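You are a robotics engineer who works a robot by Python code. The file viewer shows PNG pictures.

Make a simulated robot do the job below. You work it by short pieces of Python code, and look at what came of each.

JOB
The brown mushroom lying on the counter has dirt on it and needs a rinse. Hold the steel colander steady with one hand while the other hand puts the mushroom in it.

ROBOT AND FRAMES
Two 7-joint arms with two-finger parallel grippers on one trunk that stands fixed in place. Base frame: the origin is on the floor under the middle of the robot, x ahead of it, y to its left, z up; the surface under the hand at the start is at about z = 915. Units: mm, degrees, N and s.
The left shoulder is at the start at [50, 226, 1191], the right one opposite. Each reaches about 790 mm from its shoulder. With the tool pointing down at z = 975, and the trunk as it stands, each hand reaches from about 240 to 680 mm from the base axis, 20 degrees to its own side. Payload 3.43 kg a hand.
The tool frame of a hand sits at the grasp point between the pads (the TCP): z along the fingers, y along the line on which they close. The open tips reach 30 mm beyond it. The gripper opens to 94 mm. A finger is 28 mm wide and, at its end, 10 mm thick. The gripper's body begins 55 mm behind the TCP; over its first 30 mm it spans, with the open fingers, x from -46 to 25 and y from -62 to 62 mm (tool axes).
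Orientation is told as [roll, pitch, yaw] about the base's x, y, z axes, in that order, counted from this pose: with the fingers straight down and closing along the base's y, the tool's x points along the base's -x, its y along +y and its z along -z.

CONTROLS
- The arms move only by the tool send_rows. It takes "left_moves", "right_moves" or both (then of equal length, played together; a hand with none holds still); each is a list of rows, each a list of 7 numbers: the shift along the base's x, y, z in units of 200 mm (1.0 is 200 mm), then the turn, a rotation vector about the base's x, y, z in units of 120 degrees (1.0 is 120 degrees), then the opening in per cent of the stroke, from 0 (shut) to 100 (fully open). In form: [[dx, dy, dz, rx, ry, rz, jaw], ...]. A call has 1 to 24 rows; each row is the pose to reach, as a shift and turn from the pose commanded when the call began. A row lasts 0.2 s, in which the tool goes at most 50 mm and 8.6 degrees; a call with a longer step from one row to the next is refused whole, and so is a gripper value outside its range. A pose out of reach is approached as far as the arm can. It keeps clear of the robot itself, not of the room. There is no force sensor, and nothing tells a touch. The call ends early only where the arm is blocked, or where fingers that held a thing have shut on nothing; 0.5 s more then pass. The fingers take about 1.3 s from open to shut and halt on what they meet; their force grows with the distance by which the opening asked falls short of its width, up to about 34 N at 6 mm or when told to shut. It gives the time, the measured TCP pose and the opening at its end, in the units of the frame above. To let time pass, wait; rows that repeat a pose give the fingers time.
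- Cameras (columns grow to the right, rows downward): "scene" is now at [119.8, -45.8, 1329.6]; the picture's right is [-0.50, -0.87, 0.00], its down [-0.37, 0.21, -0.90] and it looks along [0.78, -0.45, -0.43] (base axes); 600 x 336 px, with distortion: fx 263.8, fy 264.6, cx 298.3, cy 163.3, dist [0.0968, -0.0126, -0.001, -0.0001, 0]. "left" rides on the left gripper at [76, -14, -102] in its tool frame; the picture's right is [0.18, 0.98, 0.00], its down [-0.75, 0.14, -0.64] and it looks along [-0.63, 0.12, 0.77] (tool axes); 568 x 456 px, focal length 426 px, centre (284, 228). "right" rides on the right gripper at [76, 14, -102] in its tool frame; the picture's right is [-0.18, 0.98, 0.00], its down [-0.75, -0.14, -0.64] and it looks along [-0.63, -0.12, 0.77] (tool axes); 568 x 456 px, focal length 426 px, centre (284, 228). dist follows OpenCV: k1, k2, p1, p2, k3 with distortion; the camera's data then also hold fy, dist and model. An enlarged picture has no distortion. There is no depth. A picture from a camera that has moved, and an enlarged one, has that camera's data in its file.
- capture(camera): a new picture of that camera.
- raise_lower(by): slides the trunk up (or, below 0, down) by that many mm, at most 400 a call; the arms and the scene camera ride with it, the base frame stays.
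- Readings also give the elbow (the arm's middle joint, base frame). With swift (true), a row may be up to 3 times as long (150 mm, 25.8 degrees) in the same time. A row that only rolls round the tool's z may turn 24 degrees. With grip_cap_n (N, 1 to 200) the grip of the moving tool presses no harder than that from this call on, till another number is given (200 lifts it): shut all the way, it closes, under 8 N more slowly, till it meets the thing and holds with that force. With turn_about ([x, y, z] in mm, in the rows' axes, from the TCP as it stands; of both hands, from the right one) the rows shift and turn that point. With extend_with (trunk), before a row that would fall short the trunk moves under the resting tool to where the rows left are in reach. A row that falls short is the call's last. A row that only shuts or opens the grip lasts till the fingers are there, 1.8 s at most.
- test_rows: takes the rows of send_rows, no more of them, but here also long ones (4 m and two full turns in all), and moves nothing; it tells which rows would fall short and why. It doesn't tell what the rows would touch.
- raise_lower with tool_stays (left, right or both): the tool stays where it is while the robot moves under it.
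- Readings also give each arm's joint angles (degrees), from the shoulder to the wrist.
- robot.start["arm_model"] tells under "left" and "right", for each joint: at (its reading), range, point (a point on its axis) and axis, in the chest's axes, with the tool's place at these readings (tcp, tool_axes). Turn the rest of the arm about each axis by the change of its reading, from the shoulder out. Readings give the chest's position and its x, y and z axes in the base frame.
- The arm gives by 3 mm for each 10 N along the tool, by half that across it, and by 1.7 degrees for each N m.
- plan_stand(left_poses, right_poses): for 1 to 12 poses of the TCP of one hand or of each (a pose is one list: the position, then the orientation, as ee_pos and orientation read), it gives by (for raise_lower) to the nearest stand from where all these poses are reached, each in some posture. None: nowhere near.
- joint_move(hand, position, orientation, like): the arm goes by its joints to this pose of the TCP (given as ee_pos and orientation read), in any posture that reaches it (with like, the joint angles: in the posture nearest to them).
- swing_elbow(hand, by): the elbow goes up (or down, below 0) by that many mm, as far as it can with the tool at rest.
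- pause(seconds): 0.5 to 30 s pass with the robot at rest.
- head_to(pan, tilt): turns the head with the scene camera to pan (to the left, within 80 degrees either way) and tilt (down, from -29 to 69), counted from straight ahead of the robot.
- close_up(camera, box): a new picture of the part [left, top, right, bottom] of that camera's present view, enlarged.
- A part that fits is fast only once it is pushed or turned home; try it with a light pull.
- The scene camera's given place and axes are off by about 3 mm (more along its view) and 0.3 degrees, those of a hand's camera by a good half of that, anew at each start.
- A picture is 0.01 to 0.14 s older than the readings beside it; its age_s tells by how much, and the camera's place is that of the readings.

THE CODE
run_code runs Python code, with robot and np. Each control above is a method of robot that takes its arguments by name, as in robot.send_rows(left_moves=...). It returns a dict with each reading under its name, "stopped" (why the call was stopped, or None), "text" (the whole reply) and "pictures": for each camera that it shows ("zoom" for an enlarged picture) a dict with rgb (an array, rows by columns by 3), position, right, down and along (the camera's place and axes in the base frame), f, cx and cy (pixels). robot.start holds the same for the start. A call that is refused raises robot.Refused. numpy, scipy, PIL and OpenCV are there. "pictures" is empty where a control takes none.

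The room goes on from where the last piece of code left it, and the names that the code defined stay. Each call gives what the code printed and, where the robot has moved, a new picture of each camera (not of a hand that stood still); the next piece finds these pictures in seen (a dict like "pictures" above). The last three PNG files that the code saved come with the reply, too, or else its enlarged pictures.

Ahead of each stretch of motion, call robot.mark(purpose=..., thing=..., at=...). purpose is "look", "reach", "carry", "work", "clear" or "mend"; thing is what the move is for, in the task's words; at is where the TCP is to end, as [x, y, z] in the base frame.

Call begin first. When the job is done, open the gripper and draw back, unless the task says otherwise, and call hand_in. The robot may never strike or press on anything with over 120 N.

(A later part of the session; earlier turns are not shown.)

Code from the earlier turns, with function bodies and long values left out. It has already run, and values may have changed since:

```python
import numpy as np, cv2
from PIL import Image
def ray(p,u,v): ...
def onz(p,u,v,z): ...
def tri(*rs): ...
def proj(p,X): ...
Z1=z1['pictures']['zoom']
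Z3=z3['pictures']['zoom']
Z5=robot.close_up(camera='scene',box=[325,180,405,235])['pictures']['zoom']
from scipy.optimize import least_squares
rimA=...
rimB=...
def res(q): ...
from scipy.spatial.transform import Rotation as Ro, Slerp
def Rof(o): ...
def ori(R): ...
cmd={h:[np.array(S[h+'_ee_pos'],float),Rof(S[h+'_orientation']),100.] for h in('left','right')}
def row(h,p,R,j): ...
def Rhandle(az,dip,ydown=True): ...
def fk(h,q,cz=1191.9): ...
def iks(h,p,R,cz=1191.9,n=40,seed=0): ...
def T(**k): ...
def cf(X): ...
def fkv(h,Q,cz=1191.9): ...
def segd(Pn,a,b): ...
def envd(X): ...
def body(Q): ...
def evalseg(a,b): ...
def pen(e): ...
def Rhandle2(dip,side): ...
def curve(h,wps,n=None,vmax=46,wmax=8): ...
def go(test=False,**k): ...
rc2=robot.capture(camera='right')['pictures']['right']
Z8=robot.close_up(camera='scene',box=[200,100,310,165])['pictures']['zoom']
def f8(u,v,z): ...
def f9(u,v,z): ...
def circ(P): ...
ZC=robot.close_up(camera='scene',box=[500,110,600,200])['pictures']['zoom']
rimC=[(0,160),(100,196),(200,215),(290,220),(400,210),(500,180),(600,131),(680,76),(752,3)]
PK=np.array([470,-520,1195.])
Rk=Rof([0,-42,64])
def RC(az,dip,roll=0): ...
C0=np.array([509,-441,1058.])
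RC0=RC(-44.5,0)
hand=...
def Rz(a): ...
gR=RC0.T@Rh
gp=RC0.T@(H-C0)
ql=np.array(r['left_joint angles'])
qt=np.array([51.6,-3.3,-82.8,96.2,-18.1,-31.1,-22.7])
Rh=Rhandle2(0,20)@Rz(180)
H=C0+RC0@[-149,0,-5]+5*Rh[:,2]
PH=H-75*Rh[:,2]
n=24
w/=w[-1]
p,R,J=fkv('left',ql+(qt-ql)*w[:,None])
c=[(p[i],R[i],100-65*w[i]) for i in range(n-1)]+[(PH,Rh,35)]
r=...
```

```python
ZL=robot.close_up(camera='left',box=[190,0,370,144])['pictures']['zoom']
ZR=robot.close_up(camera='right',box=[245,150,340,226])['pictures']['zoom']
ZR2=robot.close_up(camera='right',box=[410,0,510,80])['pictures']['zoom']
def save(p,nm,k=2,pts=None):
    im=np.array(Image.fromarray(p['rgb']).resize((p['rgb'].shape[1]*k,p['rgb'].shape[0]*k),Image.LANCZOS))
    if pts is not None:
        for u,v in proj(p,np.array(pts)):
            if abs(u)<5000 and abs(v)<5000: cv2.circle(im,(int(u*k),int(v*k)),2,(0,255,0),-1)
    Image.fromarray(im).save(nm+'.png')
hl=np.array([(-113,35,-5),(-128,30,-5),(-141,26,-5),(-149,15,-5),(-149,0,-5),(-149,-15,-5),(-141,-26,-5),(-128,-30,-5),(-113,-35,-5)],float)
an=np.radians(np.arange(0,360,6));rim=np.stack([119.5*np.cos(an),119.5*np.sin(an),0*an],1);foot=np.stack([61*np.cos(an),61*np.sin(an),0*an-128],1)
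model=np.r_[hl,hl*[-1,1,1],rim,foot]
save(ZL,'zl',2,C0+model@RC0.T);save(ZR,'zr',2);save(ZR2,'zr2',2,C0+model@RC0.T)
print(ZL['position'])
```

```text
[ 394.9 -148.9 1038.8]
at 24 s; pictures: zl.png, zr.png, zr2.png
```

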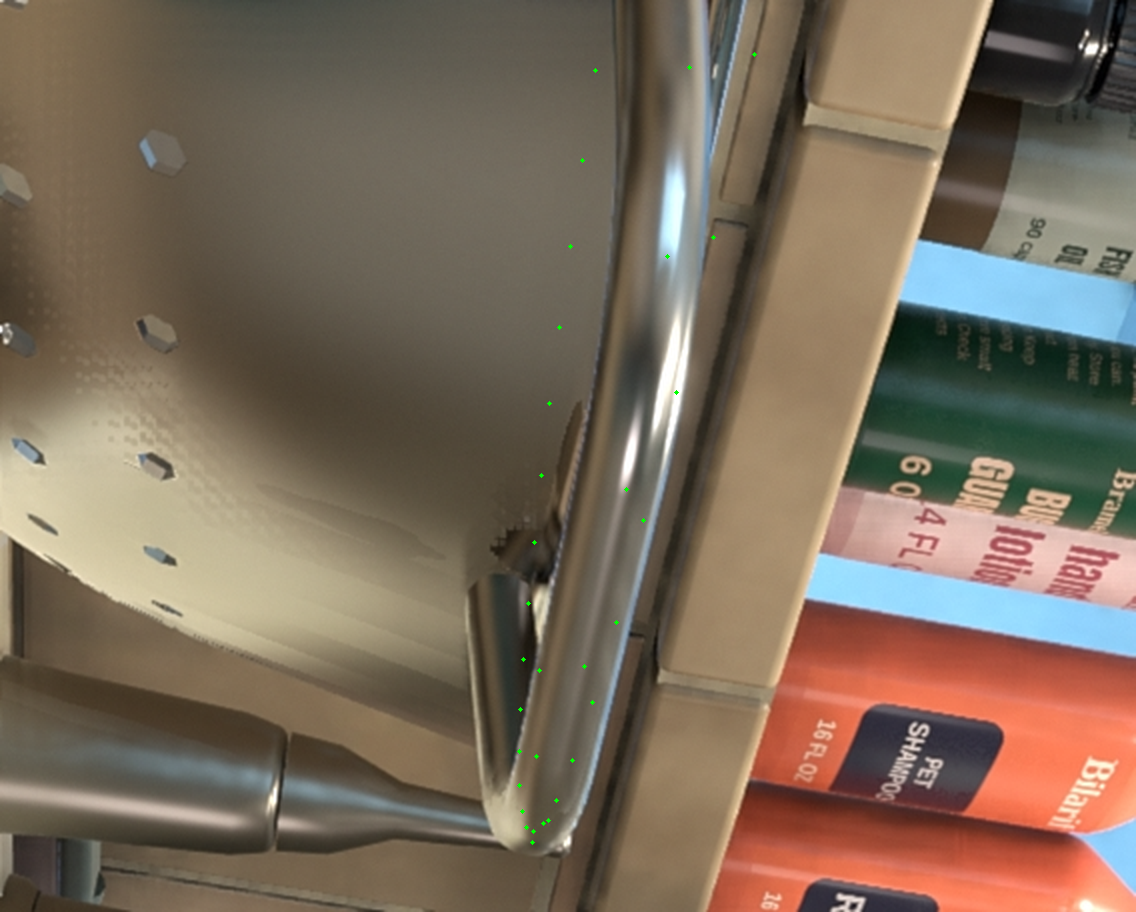

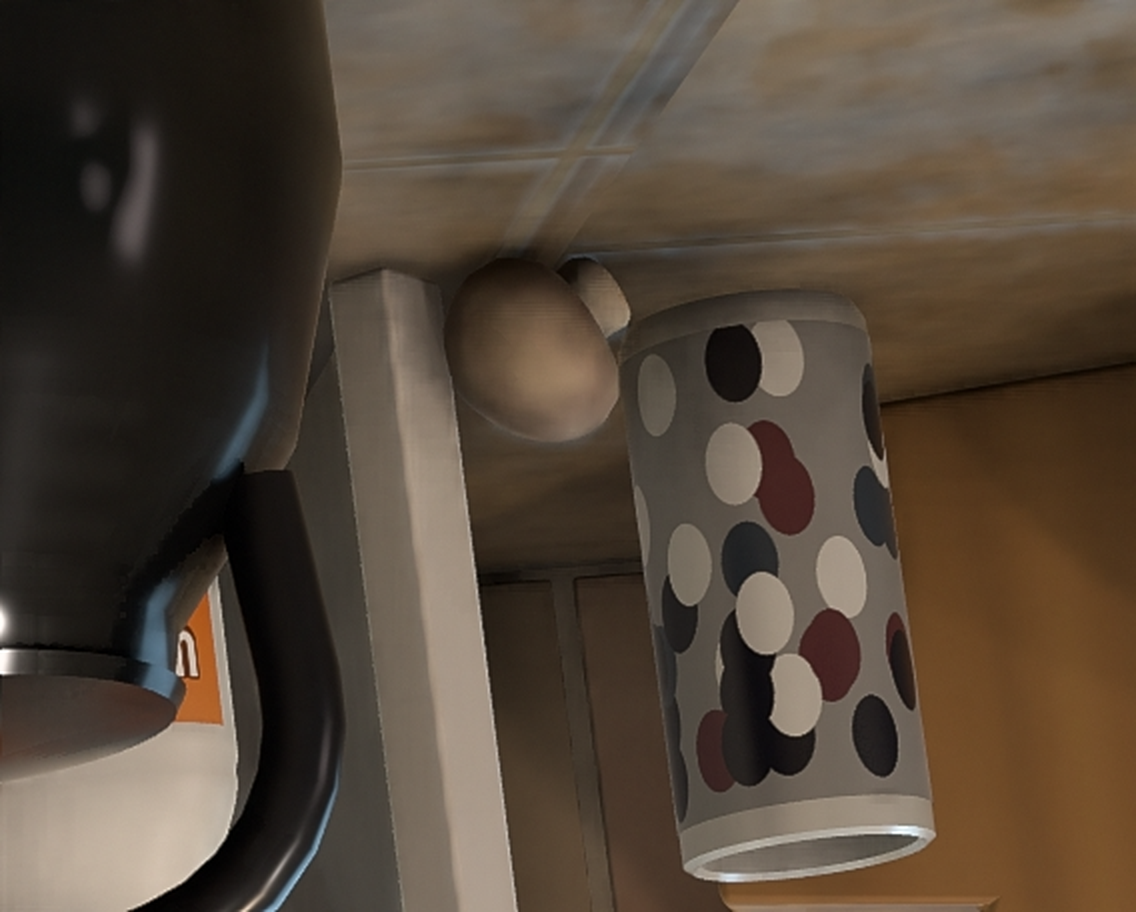

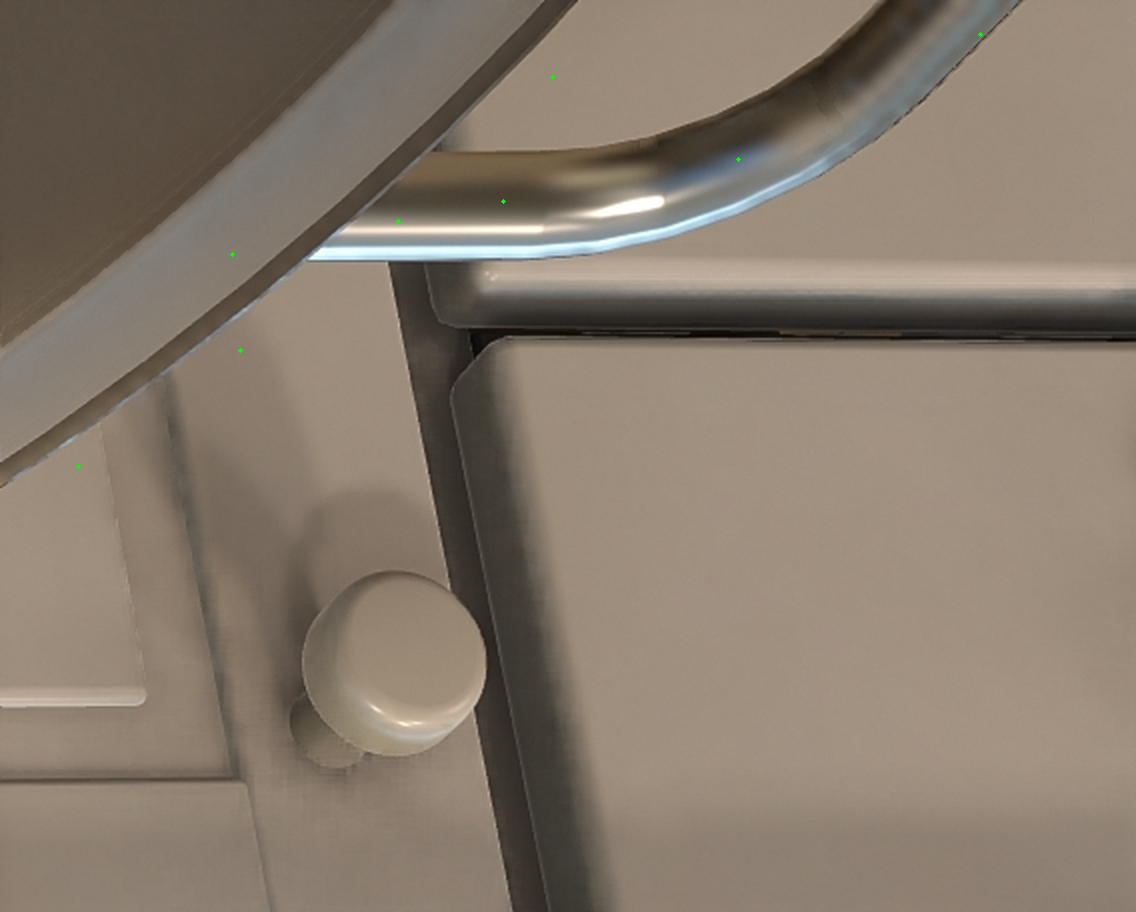

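```python
print('cap',tri(ray(ZR,266,175),ray(Z8,286,192.5)),'panel corner',tri(ray(ZR,386/2,269/2),ray(Z8,337,209.5)),'grout end',tri(ray(ZR,633/2,150/2),ray(Z8,670/2,527/2)))
Rh=Rhandle2(-4,14)@Rz(180)
cor=C0+RC0@[-109.5,7,0];H=cor-30*Rh[:,2]-14*Rh[:,0]
barc=C0+RC0@[-148.5,0,-6]
H=H+Rh[:,1]*((barc-H)@Rh[:,1]+0.3);print(H,Rh.T@(barc-H))
robot.mark(purpose='mend',thing='steel colander',at=[float(x) for x in H])
c=curve('left',[(H-35*Rh[:,2],Rh,50),(H,Rh,28)],n=7)
r=go(left=c+[(H,Rh,0)],grip_cap_n=200)
ZL=robot.close_up(camera='left',box=[150,40,410,248])['pictures']['zoom']
ZS=robot.close_up(camera='scene',box=[320,120,470,230])['pictures']['zoom']
```

```text
cap (array([962.1, 293.9, 932.5]), [np.float64(1.5063977489088554), np.float64(1.506397748909029)]) panel corner (array([976.5, 262.5, 915.4]), [np.float64(1.9174501662263739), np.float64(1.9174501662260837)]) grout end (array([901.8, 244.5, 912.7]), [np.float64(2.422252952817897), np.float64(2.4222529528179964)])
[ 408.2 -341.4 1052.8] [-2.  -0.3 -6.6]
time: 26.4
left_ee_pos: [407.6, -342.7, 1052.6]
left_orientation: [94.0, 0.9, -148.1]
left_opening: 9.8
left_joint angles: [52.1, -18.4, -82.6, 72.6, -37.1, -28.3, -6.7]
left_elbow: [272.7, 110.6, 1018.0]
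right_ee_pos: [471.8, -519.5, 1195.9]
right_orientation: [0.0, -42.0, 64.1]
right_opening: 84.5
right_joint angles: [128.7, 28.2, 122.4, 45.3, 65.8, 107.8, 60.3]
right_elbow: [256.7, -384.6, 1347.6]
left joints allow a turn about the tool's z of: [210.0, -20.0]
trunk travel left (down, up): [-219.0, 48.0]
chest position: [-0.7, 0.4, 1191.5]
chest axes: [[1.0, 0.0, 0.0001], [0.0, 1.0, -0.0001], [-0.0001, 0.0001, 1.0]]
head pan, tilt: [-25.0, 30.1]
at 26 s; pictures: scene, left, 100_zoom.png, 101_zoom.png
```

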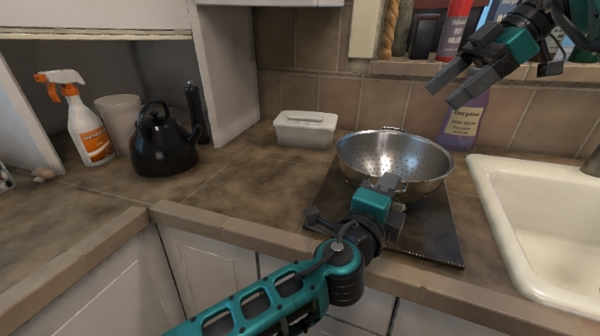

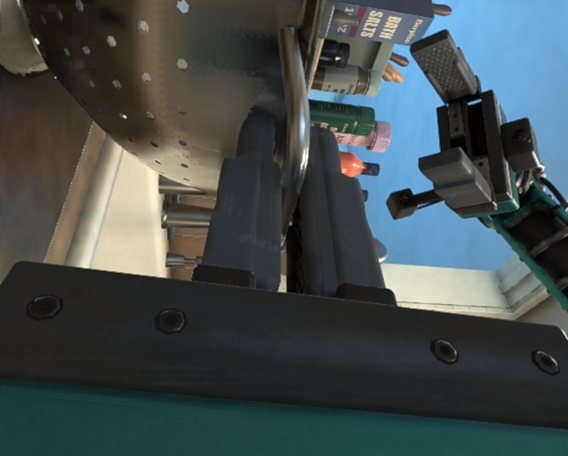

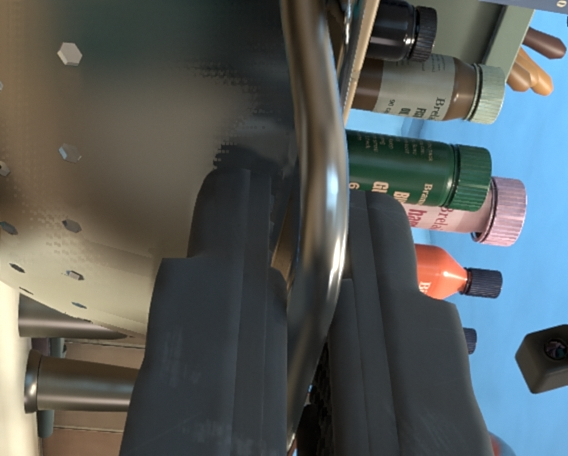

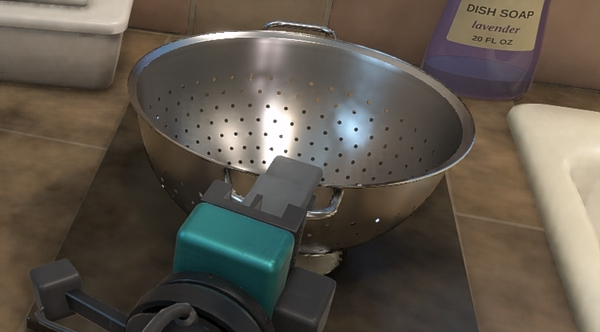

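```python
Hh=H.copy();Rhh=Rh.copy();ZS0=ZS
L1=H+[0,0,55]
robot.mark(purpose='mend',thing='steel colander',at=[float(x) for x in L1])
r=go(left=curve('left',[(L1,Rh,0)],n=7))
ZL=robot.close_up(camera='left',box=[150,40,410,248])['pictures']['zoom']
ZS=robot.close_up(camera='scene',box=[320,110,470,220])['pictures']['zoom']
```

```text
time: 28.8
left_ee_pos: [409.7, -339.9, 1108.8]
left_orientation: [94.0, 1.2, -147.8]
left_opening: 9.7
left_joint angles: [60.6, -18.2, -81.9, 77.9, -23.8, -33.6, -13.0]
left_elbow: [295.7, 115.1, 1053.3]
right_ee_pos: [472.1, -519.7, 1195.6]
right_orientation: [0.0, -42.0, 64.1]
right_opening: 84.5
right_joint angles: [128.7, 28.2, 122.4, 45.3, 65.8, 107.8, 60.3]
right_elbow: [256.7, -384.6, 1347.6]
left joints allow a turn about the tool's z of: [210.0, -30.0]
trunk travel left (down, up): [-219.0, 48.0]
chest position: [-0.3, 0.2, 1191.5]
chest axes: [[1.0, 0.0, -0.0003], [0.0, 1.0, 0.0002], [0.0003, -0.0002, 1.0]]
head pan, tilt: [-25.0, 30.1]
at 29 s; pictures: scene, left, 105_zoom.png, 106_zoom.png
```

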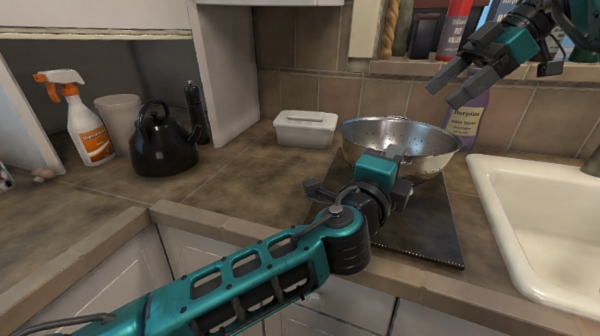

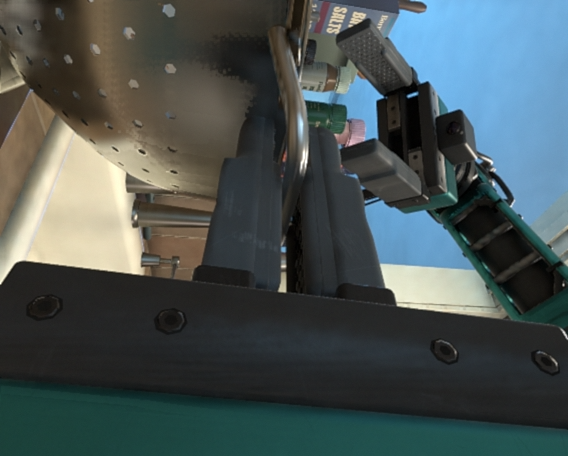

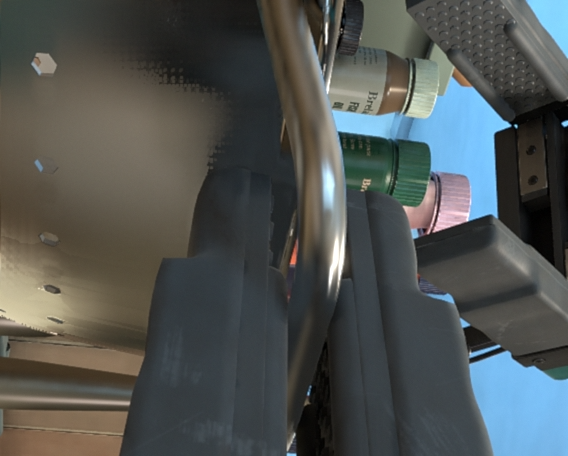

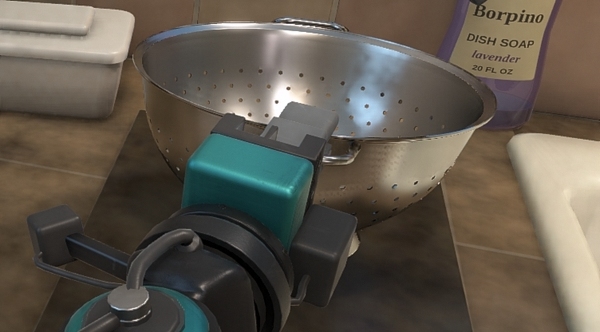

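```python
import time
RR=119.0
an2=np.radians(np.arange(0,360,1.));rimD=np.stack([RR*np.cos(an2),RR*np.sin(an2),0*an2-1],1)
NB=np.array([-148.5,0,-6]);FB=np.array([148.5,0,-6])
def pdist(uv,pts):
    a=uv;b=np.roll(uv,-1,0);d=b-a;out=[]
    for q in pts:
        s=np.clip(((q-a)*d).sum(1)/(d*d).sum(1),0,1);e=q-a-s[:,None]*d;i=np.argmin((e*e).sum(1))
        out.append(np.sign(d[i,0]*e[i,1]-d[i,1]*e[i,0])*np.linalg.norm(e[i]))
    return np.array(out)
def fitcol(bar0,ang0,rims,pts=(),sig=3.):
    def res(q):
        R=RC(*q[3:]);c=q[:3]-R@NB;out=[(q[:3]-bar0)/sig]
        for p,uv in rims: out.append(pdist(proj(p,c+rimD@R.T),np.array(uv,float)))
        for p,m,uv in pts: out.append(proj(p,c+R@np.array(m,float))[0]-uv)
        return np.concatenate(out)
    f=least_squares(res,np.r_[bar0,ang0]);R=RC(*f.x[3:]);c=f.x[:3]-R@NB
    print('bar',f.x[:3],'az,dip,roll',f.x[3:],'rms',np.sqrt(np.mean(f.fun**2)).round(2),'centre',c,'far bar',c+R@FB,'foot low',(c+foot@R.T)[:,2].min().round(1))
    return c,R
fitcol(barc,[-44.5,0,0],[(ZS0,[(128,85),(140,58),(180,40),(230,31),(280,31),(350,42),(410,63),(455,93),(476,133),(458,163),(410,182),(360,188),(200,158),(150,124)])],[(ZS0,FB,(302,25))])
fitcol(barc+[2,2,56],[-44.5,5,0],[(ZS,[(131,54),(145,37),(190,26),(250,22),(360,33),(420,51),(470,76),(497,106),(480,126),(430,137),(370,139),(200,106),(150,80)])],[(ZS,FB,(312,20))])
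time.sleep(2.5)
ZL2=robot.close_up(camera='left',box=[150,40,410,248])['pictures']['zoom']
ZS2=robot.close_up(camera='scene',box=[320,110,470,220])['pictures']['zoom']
```

```text
bar [ 400.1 -335.2 1048. ] az,dip,roll [-44.9  -0.4   0. ] rms 0.74 centre [ 505.3 -440.  1054.9] far bar [ 610.5 -544.8 1049.9] foot low 926.6
bar [ 401.6 -332.5 1105.6] az,dip,roll [-46.    4.8   0.7] rms 1.22 centre [ 504.7 -439.3 1099.1] far bar [ 607.2 -545.3 1080.7] foot low 966.4
at 29 s; pictures: 108_zoom.png, 109_zoom.png
```

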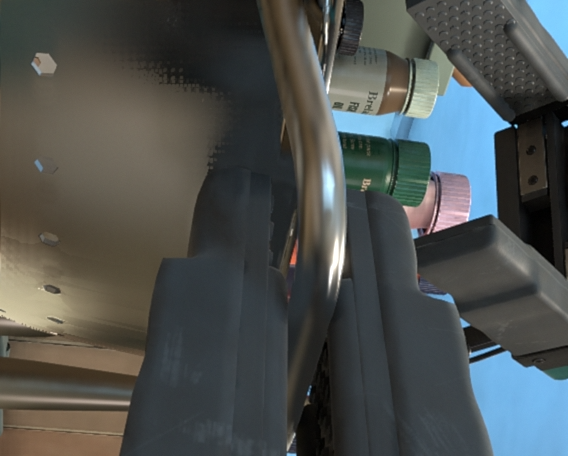

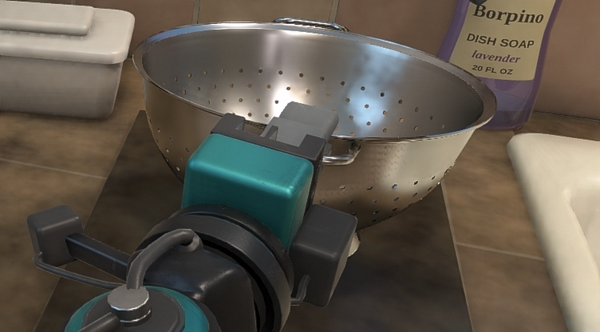

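```python
def setgrip(Rcol,barw):
    global gR,gp
    p,R,_=cmd['left'];gR=Rcol.T@R;gp=Rcol.T@(p-barw)+NB
setgrip(RC(-45.3,5.2,.6),cmd['left'][0]+Rh@[-2,-.3,-6.6])
def handbar(b,R): return hand(np.array(b)-R@FB,R)
W=[hand([600,-270,1108],RC(-28,5)),hand([690,-50,1110],RC(-5,6)),hand([735,180,1108],RC(18,14))]
print(T(left_moves=[row('left',p,R,0) for p,R in W+[handbar([968,310,990],RC(25,45)),handbar([968,310,942],RC(25,45))]]))
c=curve('left',[(p,R,0) for p,R in W],vmax=28,wmax=3.4);print(len(c))
robot.mark(purpose='mend',thing='brown mushroom',at=[float(x) for x in W[-1][0]])
r=go(left=c)
r=robot.head_to(pan=8,tilt=30)
ZL=robot.close_up(camera='left',box=[150,40,410,248])['pictures']['zoom']
```

```text
every row is in reach
21
time: 33.5
left_ee_pos: [602.9, 137.7, 1137.9]
left_orientation: [85.6, -1.6, -84.5]
left_opening: 9.7
left_joint angles: [59.5, 31.7, -60.1, 108.8, -11.0, -74.6, -19.5]
left_elbow: [286.9, 371.1, 1065.7]
right_ee_pos: [472.3, -519.4, 1195.6]
right_orientation: [0.0, -42.0, 64.1]
right_opening: 84.5
right_joint angles: [128.7, 28.2, 122.4, 45.2, 65.8, 107.9, 60.4]
right_elbow: [257.3, -384.3, 1344.3]
left joints allow a turn about the tool's z of: [220.0, -190.0]
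trunk travel left (down, up): [-219.0, 48.0]
chest position: [-0.2, 0.5, 1190.3]
chest axes: [[1.0, 0.0, -0.0004], [0.0, 1.0, -0.0001], [0.0004, 0.0001, 1.0]]
head pan, tilt: [-25.0, 30.1]
at 35 s; pictures: scene, left, 114_zoom.png
```

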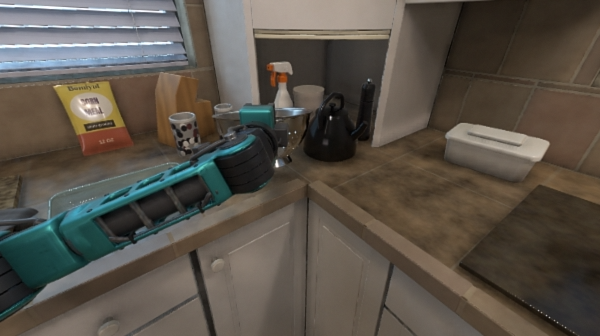

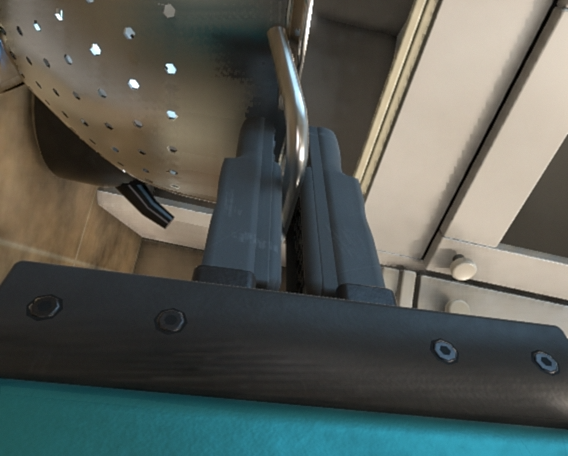

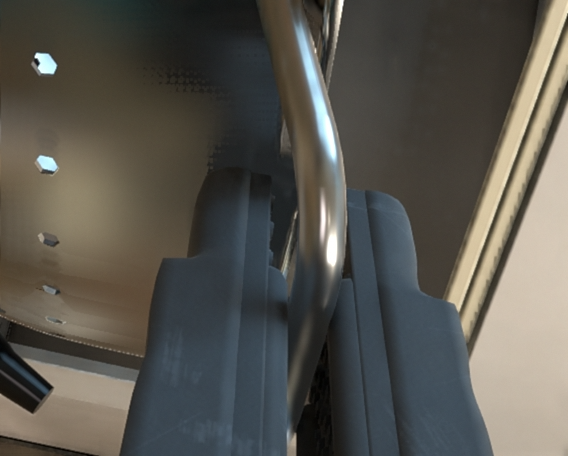

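```python
print('glass top',tri(ray(Z8,285/2,83/2),ray(ZR,808/2,853/2),ray(ZC,416,50)))
print('cap',tri(ray(Z8,570/2,388/2),ray(ZR,532/2,350/2),ray(ZC,491,243)))
print('stem',tri(ray(Z8,530/2,426/2),ray(ZR,596/2,297/2),ray(ZC,452,251)))
print('panel R',tri(ray(ZR,386/2,269/2),ray(Z8,337,209.5),ray(ZC,546,282)),'L',onz(ZR,440/2,285/2,914.5))
prof=np.array([(119,-1),(111,-4),(110,-15),(105,-35),(97,-55),(85,-75),(68,-93),(52,-105),(61,-128)],float)
an3=np.radians(np.arange(0,360,3.))
bowl=np.concatenate([np.stack([a*np.cos(an3),a*np.sin(an3),0*an3+b],1) for a,b in prof])
hw=np.array([(106,36,-9),(128,30,-7.5),(140,26,-6.5),(146,21,-6),(148.5,14,-6),(148.5,0,-6)]);hw=np.r_[hw,hw[::-1][1:]*[1,-1,1]]
hw=np.stack([np.interp(np.linspace(0,10,61),np.arange(11),hw[:,i]) for i in range(3)],1)
GL=np.array([952,378.]);PC=np.array([975,280.]);PR=np.array([975,262.])
def clr(X):
    g=np.hypot(np.maximum(np.linalg.norm(X[:,:2]-GL,axis=1)-30,0),np.maximum(X[:,2]-1040,0))
    d=np.array([.707,.707])*300
    pn=np.minimum(np.minimum(segd(X[:,:2],PC,PC+d),segd(X[:,:2],PC,PR)),segd(X[:,:2],PR,PR+[15,0]))
    k=np.hypot(np.maximum(np.linalg.norm(X[:,:2]-[935,14],axis=1)-90,0),np.maximum(X[:,2]-1100,0))
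    return np.array([g.min(),pn.min(),k.min(),X[:,2].min()-914])
M2=np.array([959,293.])
for az in (15,25,35):
  for al in (18,24):
    for lat in (12,18,24):
        R=RC(az,46);b=np.r_[M2,940]+Rz(az)@[al,lat,0];c=b-R@FB;p,Rt=hand(c,R)
        print(az,al,lat,b,'handle',clr(c+hw@R.T)[:2]-3.2,'bowl',clr(c+bowl@R.T),'wrist',round(np.linalg.norm(p-190*Rt[:,2]-[50,226,1191])))
```

```text
glass top (array([ 957.8,  379.2, 1037.6]), [np.float64(2.131426858462594), np.float64(2.8348750118938173), np.float64(2.3002826139194537)])
cap (array([960.3, 292. , 932.4]), [np.float64(2.577049808791957), np.float64(2.4914212363901673), np.float64(2.0679279289474226)])
stem (array([949.8, 304. , 921.5]), [np.float64(2.38136259085451), np.float64(2.2026439221107568), np.float64(2.18769871392332)])
panel R (array([975.2, 260.8, 915.7]), [np.float64(2.237018270550774), np.float64(2.0320560851834135), np.float64(1.3178154600479484)]) L [982.4 291.3 914.5]
15 18 12 [973.3 309.2 940. ] handle [10.5 -0.7] bowl [ 0.  12.3 66.7  4.2] wrist 580
15 18 18 [971.7 315.  940. ] handle [4.8 4.5] bowl [ 0.  13.9 72.7  4.2] wrist 579
15 18 24 [970.2 320.8 940. ] handle [-0.8  9.7] bowl [ 0.  15.4 78.7  4.2] wrist 578
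15 24 12 [979.1 310.8 940. ] handle [ 8.4 -3.2] bowl [ 0.   6.5 67.2  4.2] wrist 586
15 24 18 [977.5 316.6 940. ] handle [2.8 1.5] bowl [ 0.   8.1 73.2  4.2] wrist 585
15 24 24 [976.  322.4 940. ] handle [-2.8  6.7] bowl [ 0.   9.6 79.2  4.2] wrist 584
25 18 12 [970.2 311.5 940. ] handle [12.4 -0.1] bowl [10.   7.  54.2  4.2] wrist 591
25 18 18 [967.7 316.9 940. ] handle [7.  5.3] bowl [ 8.1  8.6 60.   4.2] wrist 588
25 18 24 [965.2 322.4 940. ] handle [ 1.7 10.8] bowl [ 6.4 10.5 65.8  4.2] wrist 585
25 24 12 [975.7 314.  940. ] handle [10.  -2.6] bowl [ 4.4  1.6 56.1  4.2] wrist 596
25 24 18 [973.1 319.5 940. ] handle [4.5 3.1] bowl [ 2.5  3.2 61.8  4.2] wrist 593
25 24 24 [970.6 324.9 940. ] handle [-1.   8.7] bowl [ 0.6  5.  67.5  4.2] wrist 590
35 18 12 [966.9 313.2 940. ] handle [14.2 -0.3] bowl [20.8  2.  44.4  4.2] wrist 616
35 18 18 [963.4 318.1 940. ] handle [9.9 5.2] bowl [19.2  3.5 49.6  4.2] wrist 612
35 18 24 [960. 323. 940.] handle [ 5.9 10.8] bowl [17.7  5.3 54.9  4.2] wrist 608
35 24 12 [971.8 316.6 940. ] handle [10.5 -2.4] bowl [15.1  0.7 47.5  4.2] wrist 620
35 24 18 [968.3 321.5 940. ] handle [5.8 3.1] bowl [13.4  0.4 52.7  4.2] wrist 616
35 24 24 [964.9 326.4 940. ] handle [1.4 8.8] bowl [12.   0.3 57.8  4.2] wrist 612
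at 35 s; pictures: none, as the robot has not moved
```

```python
Rr=RC(24,46)
W=[handbar([925,280,1030],RC(21,30)),handbar([958,312,985],Rr)]
c=curve('left',[(p,R,0) for p,R in W],vmax=22,wmax=3.0);print(len(c))
def colpose(p,R): Rc=R@gR.T;return p-Rc@gp,Rc
for p,R,_ in c:
    cc,Rc=colpose(p,R);print(clr(cc+np.r_[hw,bowl]@Rc.T),end=' ')
robot.mark(purpose='mend',thing='brown mushroom',at=[float(x) for x in W[-1][0]])
r=go(left=c)
def look():
    global ZR,ZS,ZL
    cc,Rc=colpose(*cmd['left'][:2]);pts=cc+np.r_[hw[::4],rim,foot]@Rc.T
    ZR=robot.close_up(camera='right',box=[250,130,400,250])['pictures']['zoom'];save(ZR,'zr',2,pts)
    ZS=robot.close_up(camera='scene',box=[200,70,330,170])['pictures']['zoom'];save(ZS,'zs',2,pts)
    ZL=robot.close_up(camera='left',box=[150,40,410,248])['pictures']['zoom'];save(ZL,'zl',1)
look()
```

```text
13
[127.4 104.5  50.5  54.8] [113.2  92.   48.1  54.6] [98.4 78.9 46.4 54.6] [84.6 66.8 45.6 54.6] [72.1 56.3 45.6 54.6] [60.9 47.5 46.2 54.3] [51.  39.6 47.2 53.6] [42.5 32.6 48.5 52.7] [34.8 26.2 50.3 51.6] [27.8 20.5 52.5 50.5] [21.7 16.7 55.1 49.7] [17.8 14.5 57.4 49.3] [16.  13.4 58.6 49.2] time: 38.7
left_ee_pos: [774.4, 230.7, 1193.4]
left_orientation: [54.1, -7.7, -76.0]
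left_opening: 9.7
left_joint angles: [90.3, 11.2, -49.3, 34.4, 32.1, -61.9, -54.4]
left_elbow: [352.7, 269.8, 1203.9]
right_ee_pos: [472.3, -519.5, 1195.5]
right_orientation: [0.0, -42.0, 64.1]
right_opening: 84.5
right_joint angles: [128.7, 28.2, 122.4, 45.2, 65.8, 107.9, 60.4]
right_elbow: [257.3, -384.3, 1344.3]
left joints allow a turn about the tool's z of: [120.0, -240.0]
trunk travel left (down, up): [-219.0, 48.0]
chest position: [-0.2, 0.5, 1190.5]
chest axes: [[1.0, 0.0, -0.0005], [0.0, 1.0, -0.0001], [0.0005, 0.0001, 1.0]]
head pan, tilt: [7.9, 30.1]
at 39 s; pictures: scene, left, zr.png, zs.png, zl.png
```

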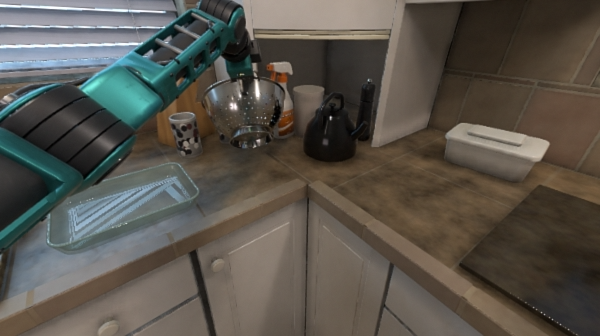

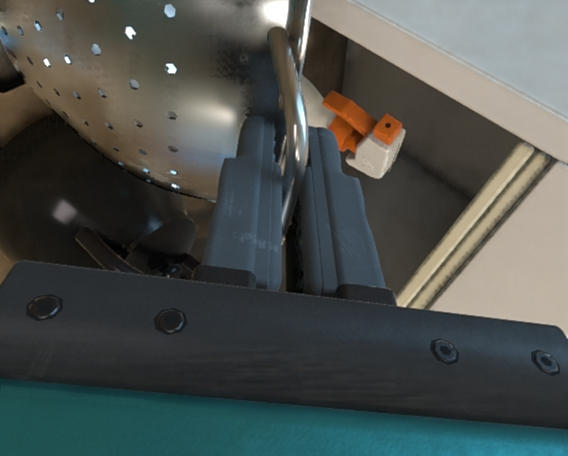

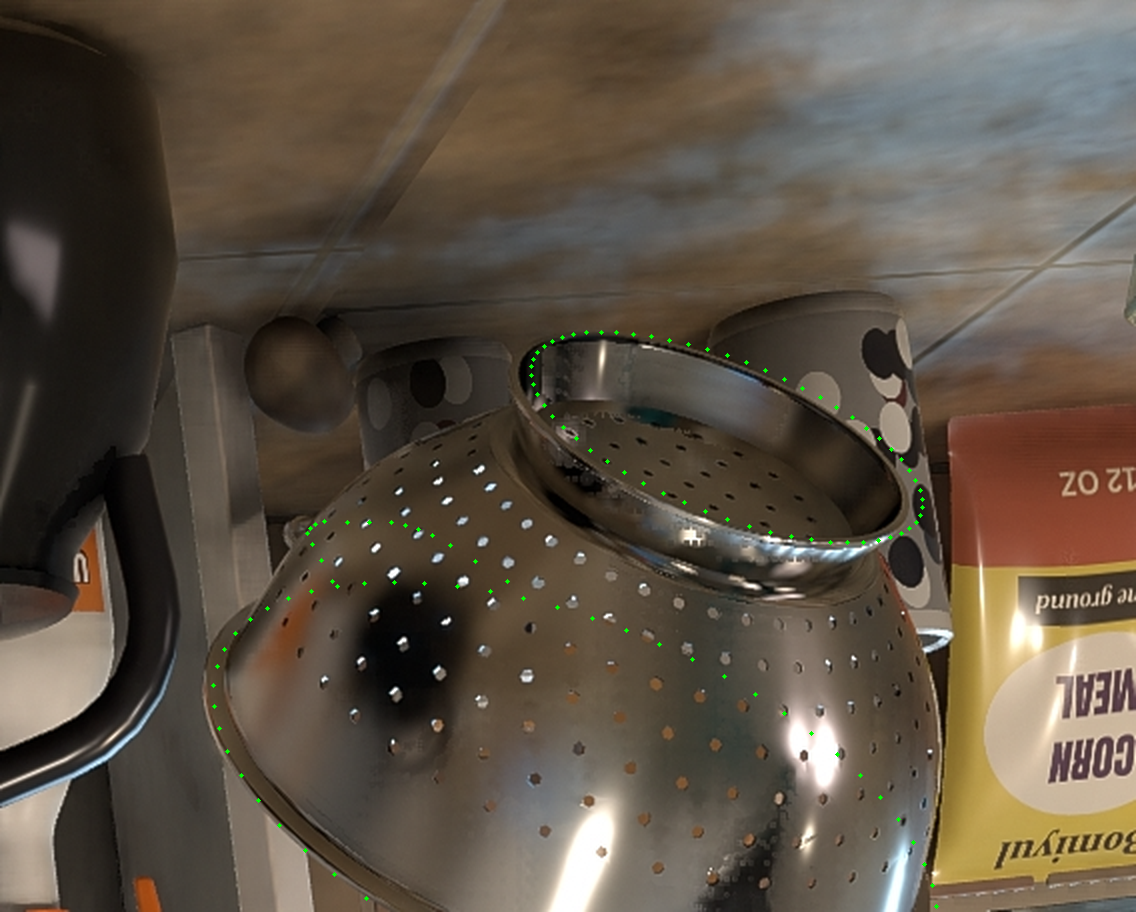

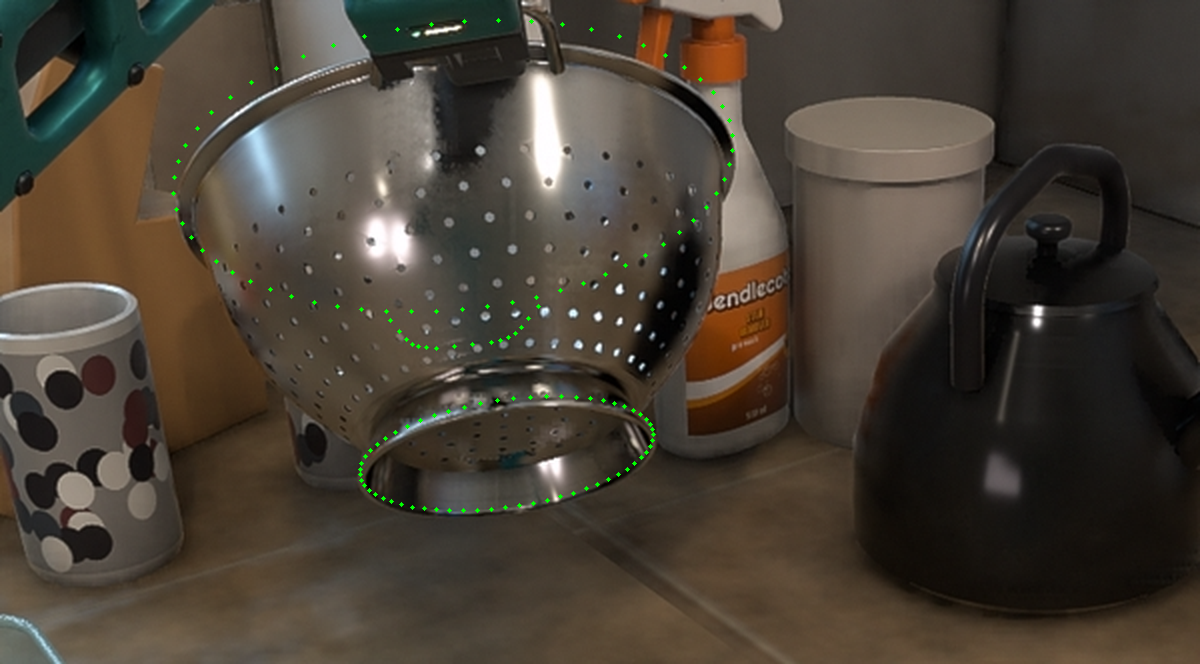

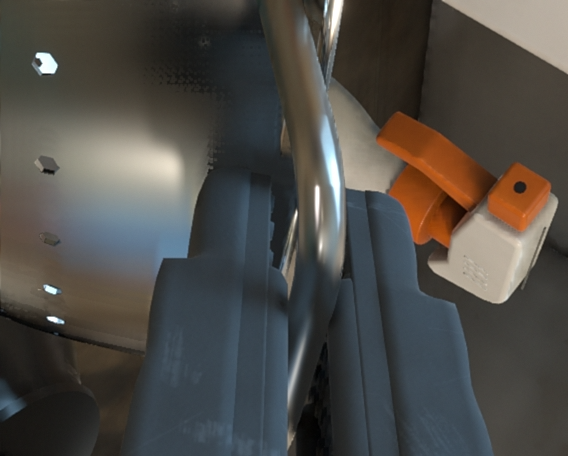

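```python
footD=np.stack([62*np.cos(an2),62*np.sin(an2),0*an2-128],1)
h=lambda L:np.array(L,float)/2
rimR=h([(255,603),(215,635),(205,680),(215,735),(250,795),(300,845),(370,893)])
footR=h([(510,375),(530,345),(590,334),(680,348),(780,386),(860,440),(915,505),(900,545),(830,561),(740,545),(640,505),(550,440)])
rimS=h([(177,210),(190,165),(230,115),(290,78),(350,59),(600,48),(660,67),(710,105),(734,155),(728,188),(186,243)])
footS=h([(359,475),(375,445),(430,416),(500,401),(580,398),(635,412),(655,440),(635,472),(580,497),(500,513),(430,514),(380,500)])
p,Rt,_=cmd['left'];print(p,ori(Rt))
bar0=np.array(r['left_ee_pos'])+Rt@[-2,-.3,-6.6]
def tw(p,a,b):
    q=dict(p);Rr_=Ro.from_rotvec(np.radians(a)*p['right']+np.radians(b)*p['down']).as_matrix()
    for k in('right','down','along'):q[k]=Rr_@p[k]
    return q
def res(q):
    R=RC(*q[3:6]);c=q[:3]-R@NB;s=tw(ZS,*q[6:8]);rr=tw(ZR,*q[8:10])
    return np.concatenate([(q[:3]-bar0)/1.,q[6:8]/.3,q[8:10]/.2,pdist(proj(rr,c+rimD@R.T),rimR),pdist(proj(rr,c+footD@R.T),footR),pdist(proj(s,c+rimD@R.T),rimS),pdist(proj(s,c+footD@R.T),footS),
      proj(rr,q[10:13])[0]-[150,187],proj(tw(Z8,*q[6:8]),q[10:13])[0]-[285,194],proj(rr,q[13:16])[0]-[104,162],proj(tw(Z8,*q[6:8]),q[13:16])[0]-[337,209.5]])
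f=least_squares(res,np.r_[bar0,24,46,0,0,0,0,0,960,293,932,975,261,915]);q=f.x
R=RC(*q[3:6]);c=q[:3]-R@NB
print(bar0,q[:6],np.round(q[6:10],2).tolist(),'mush',q[10:13],'panel',q[13:],'rms',np.sqrt(np.mean(f.fun**2)),'far bar',c+R@FB,'foot',(c+footD@R.T)[:,2].min())
```

```text
[ 774.5  230.9 1194.8] [ 53.9  -7.9 -75.9]
[ 769.4  227.9 1197.3] [ 774.4  230.3 1196.    27.    47.3    2.1] [-0.04, -0.41, 0.25, 0.37] mush [958.2 301.  929.4] panel [972.3 268.8 913.2] rms 2.0712508602368267 far bar [954.  321.7 977.8] foot 958.5912983951359
at 39 s; pictures: none, as the robot has not moved
```

```python
ZRh=ZR;ZSh=ZS
def adj(p,e):
    q=dict(p);A=np.stack([p['right'],p['down'],p['along']],1)
    A2=A@Ro.from_rotvec(np.radians(e[:3])).as_matrix()
    q['right'],q['down'],q['along']=A2.T;q['position']=p['position']+A@e[3:6];return q
an4=np.radians(np.arange(0,360,3.));ring=np.stack([np.cos(an4),np.sin(an4),0*an4],1)
rimS0=[(128,85),(140,58),(180,40),(230,31),(280,31),(350,42),(410,63),(455,93),(476,133),(458,163),(410,182),(360,188),(200,158),(150,124)]
foot5=[(110,232),(128,268),(170,300),(230,321),(290,327),(350,320),(395,298),(416,272)]
def parts(q):
    es,er=q[0:6],q[6:12];rr,fr,fd=q[12:15];c0=q[15:18]
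    rm=ring*rr+[0,0,-1];ft=ring*fr+[0,0,-fd]
    R=RC(*q[21:24]);c=q[18:21]-R@NB
    A=lambda x:np.array(x,float)
    return dict(ps=es/[.3,.3,.3,3,3,5],pr=er/[.18,.18,.18,1.8,1.8,3],z=(c0[2:]-1057.5)/1.,bar=(q[18:21]-bar0)/1.5,
     r1=pdist(proj(adj(Z1,es),c0+rm),A(rimA)),f5=pdist(proj(adj(Z5,es),c0+ft),A(foot5)),r3=pdist(proj(adj(Z3,er),c0+rm),A(rimB)),rc=pdist(proj(adj(rc2,er),(c0+rm)),A(rimC)/2),
     rR=pdist(proj(adj(ZRh,er),c+rm@R.T),rimR),fR=pdist(proj(adj(ZRh,er),c+ft@R.T),footR),rS=pdist(proj(adj(ZSh,es),c+rm@R.T),rimS),fS=pdist(proj(adj(ZSh,es),c+ft@R.T),footS),
     m=np.r_[proj(adj(ZRh,er),q[24:27])[0]-[150,187],proj(adj(Z8,es),q[24:27])[0]-[285,194],proj(adj(ZC,es),q[24:27])[0]-[491,243]],
     p=np.r_[proj(adj(ZRh,er),q[27:30])[0]-[104,162],proj(adj(Z8,es),q[27:30])[0]-[337,209.5],proj(adj(ZC,es),q[27:30])[0]-[546,282]])
f=least_squares(lambda q:np.concatenate(list(parts(q).values())),np.r_[np.zeros(12),119,62,128,C0,bar0,24,45,0,960,293,932,975,261,915],loss='soft_l1');q=f.x
print(np.round(q[:12],2).tolist());print('dims',q[12:15],'c0',q[15:18],'bar',q[18:21],bar0,'ang',q[21:24],'mush',q[24:27],'panel',q[27:])
R=RC(*q[21:24]);c=q[18:21]-R@NB;print('far bar',c+R@FB,'foot',(c+(ring*q[13]+[0,0,-q[14]])@R.T)[:,2].min())
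for k,v in parts(q).items():print(k,v)
```

```text
[-0.16, 0.16, 0.04, -3.02, -6.62, 2.65, -0.14, 0.1, 0.02, 1.29, -2.74, 4.93]
dims [118.6  62.5 123.1] c0 [ 510.3 -437.5 1057.3] bar [ 771.4  228.5 1197.7] [ 769.4  227.9 1197.3] ang [23.9 46.8 -0. ] mush [958.4 292.7 935.6] panel [973.  261.9 919.2]
far bar [957.2 310.7 981. ] foot 963.6340065610646
ps [-0.5  0.5  0.1 -1.  -2.2  0.5]
pr [-0.8  0.5  0.1  0.7 -1.5  1.6]
z [-0.2]
bar [1.3 0.4 0.3]
r1 [-1.  -0.9 -0.4 -0.8  0.4 -0.1  1.3  1.4  3.3  3.1  0.5 -0.   0.5  0.2  0.1 -1.3 -3.2]
f5 [-1.3  2.9  3.3  1.4 -0.6 -0.9 -1.5 -1.3]
r3 [ 1.   1.7  0.4 -1.1 -0.7 -0.7  0.   0.4 -1.9 -1.4 -0.5 -0.5  0.5 -0.2  0.   0.5]
rc [-0.1  1.3  0.7 -0.1 -0.3 -1.2 -0.7  0.9 -0.1]
rR [ 2.1 -1.   0.  -0.6 -0.9  0.2  2.9]
fR [-1.3 -1.2 -0.6 -0.6 -0.7  0.7 -1.4 -0.6 -1.2 -0.9 -0.8  0.5]
rS [-0.3  0.8 -0.7 -1.   0.6  0.3 -0.4  0.6 -0.3  0.1 -0.8]
fS [ 1.2 -0.3 -0.5  0.4  0.5  1.1  1.3 -0.8 -0.1  0.5  0.5  1.4]
m [ 0.   0.1  0.4  0.  -0.2 -0.1]
p [-0.1 -0.  -0.9 -0.2  0.3  0.4]
at 39 s; pictures: none, as the robot has not moved
```

```python
foot=np.stack([62.5*np.cos(an),62.5*np.sin(an),0*an-123.5],1)
p,Rt,_=cmd['left'];pH=p.copy()
setgrip(RC(23.9,46.8,0),np.array([771.4,228.5,1197.7]))
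u=np.array([np.cos(np.radians(24)),np.sin(np.radians(24)),0])
p1=p+[9,5.5,-30]
robot.mark(purpose='mend',thing='brown mushroom',at=[float(x) for x in p1])
r=go(left=curve('left',[(p+[7.5,5,-12],Rt,0),(p1,Rt,0)],n=7))
look()
```

```text
time: 40.5
left_ee_pos: [783.9, 236.4, 1163.1]
left_orientation: [53.9, -7.9, -75.9]
left_opening: 9.7
left_joint angles: [88.4, 10.4, -49.2, 30.8, 31.9, -57.7, -55.3]
left_elbow: [351.9, 269.2, 1195.6]
right_ee_pos: [472.4, -519.3, 1195.7]
right_orientation: [0.0, -42.0, 64.1]
right_opening: 84.5
right_joint angles: [128.7, 28.2, 122.4, 45.2, 65.8, 107.9, 60.4]
right_elbow: [257.3, -384.3, 1344.3]
left joints allow a turn about the tool's z of: [120.0, -240.0]
trunk travel left (down, up): [-219.0, 48.0]
chest position: [-0.1, 0.6, 1190.5]
chest axes: [[1.0, 0.0, -0.0005], [0.0, 1.0, -0.0003], [0.0005, 0.0003, 1.0]]
head pan, tilt: [7.9, 30.1]
at 41 s; pictures: scene, left, zr.png, zs.png, zl.png
```

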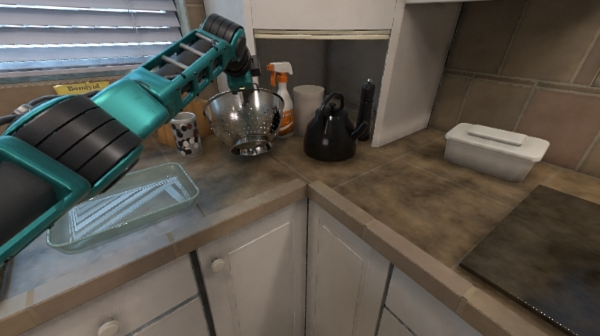

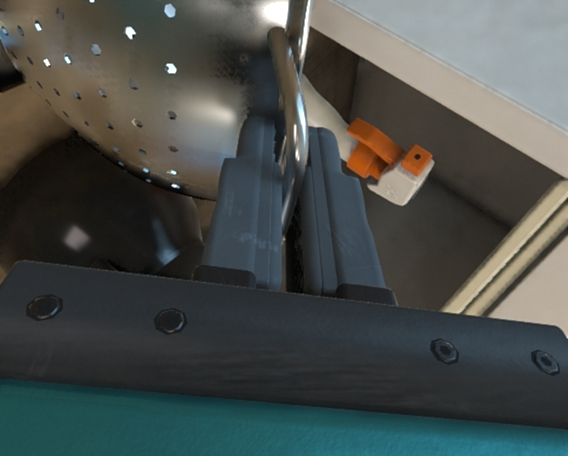

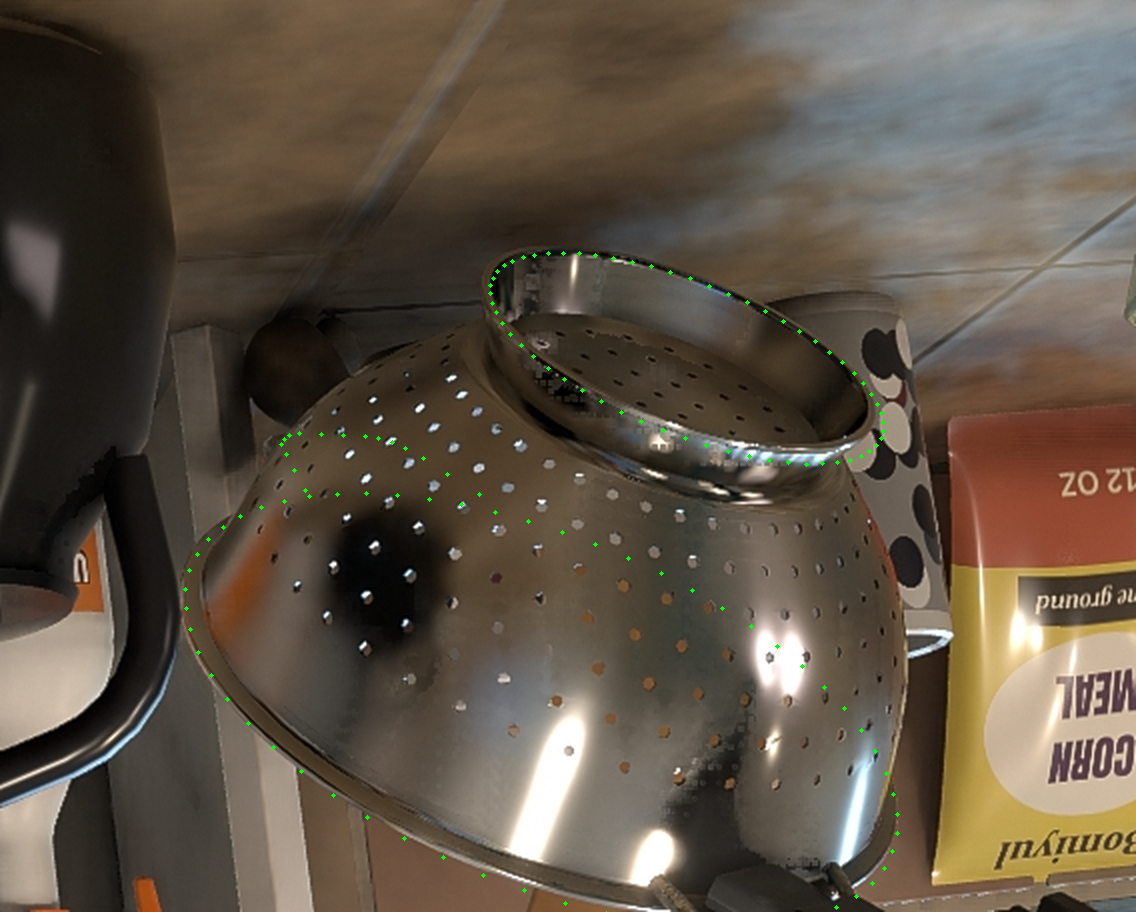

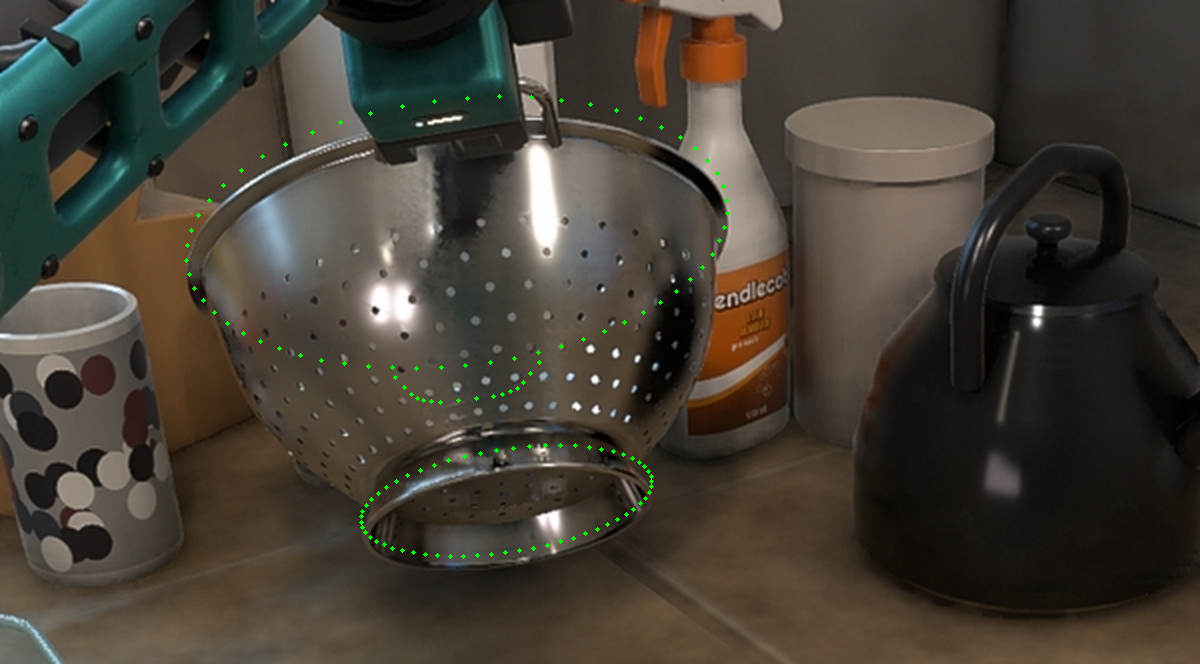

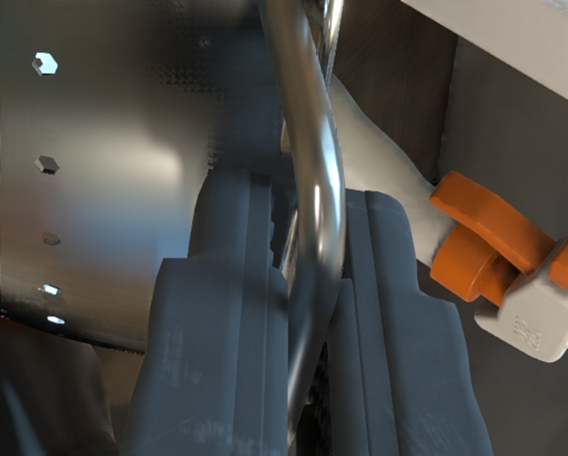

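```python
p2=p1+[0,0,-9]-45*u
robot.mark(purpose='mend',thing='brown mushroom',at=[float(x) for x in p2])
rows=[(p1+[0,0,-dz]-s*u,Rt,0) for dz,s in((3,0),(6,1),(8.5,3),(9,7),(9,12),(9,18),(9,25),(9,32),(9,38),(9,43),(9,45))]
r=go(left=rows)
look()
```

```text
time: 43.0
left_ee_pos: [742.0, 218.0, 1156.2]
left_orientation: [53.9, -7.7, -75.9]
left_opening: 9.7
left_joint angles: [80.5, 18.5, -49.8, 56.2, 28.6, -68.9, -45.1]
left_elbow: [341.8, 305.3, 1154.2]
right_ee_pos: [472.2, -519.5, 1195.5]
right_orientation: [0.0, -42.0, 64.1]
right_opening: 84.5
right_joint angles: [128.7, 28.2, 122.4, 45.2, 65.8, 107.9, 60.4]
right_elbow: [257.3, -384.3, 1344.3]
left joints allow a turn about the tool's z of: [140.0, -260.0]
trunk travel left (down, up): [-219.0, 48.0]
chest position: [-0.2, 0.5, 1190.5]
chest axes: [[1.0, 0.0, -0.0004], [0.0, 1.0, -0.0001], [0.0004, 0.0001, 1.0]]
head pan, tilt: [7.9, 30.1]
at 43 s; pictures: scene, left, zr.png, zs.png, zl.png
```

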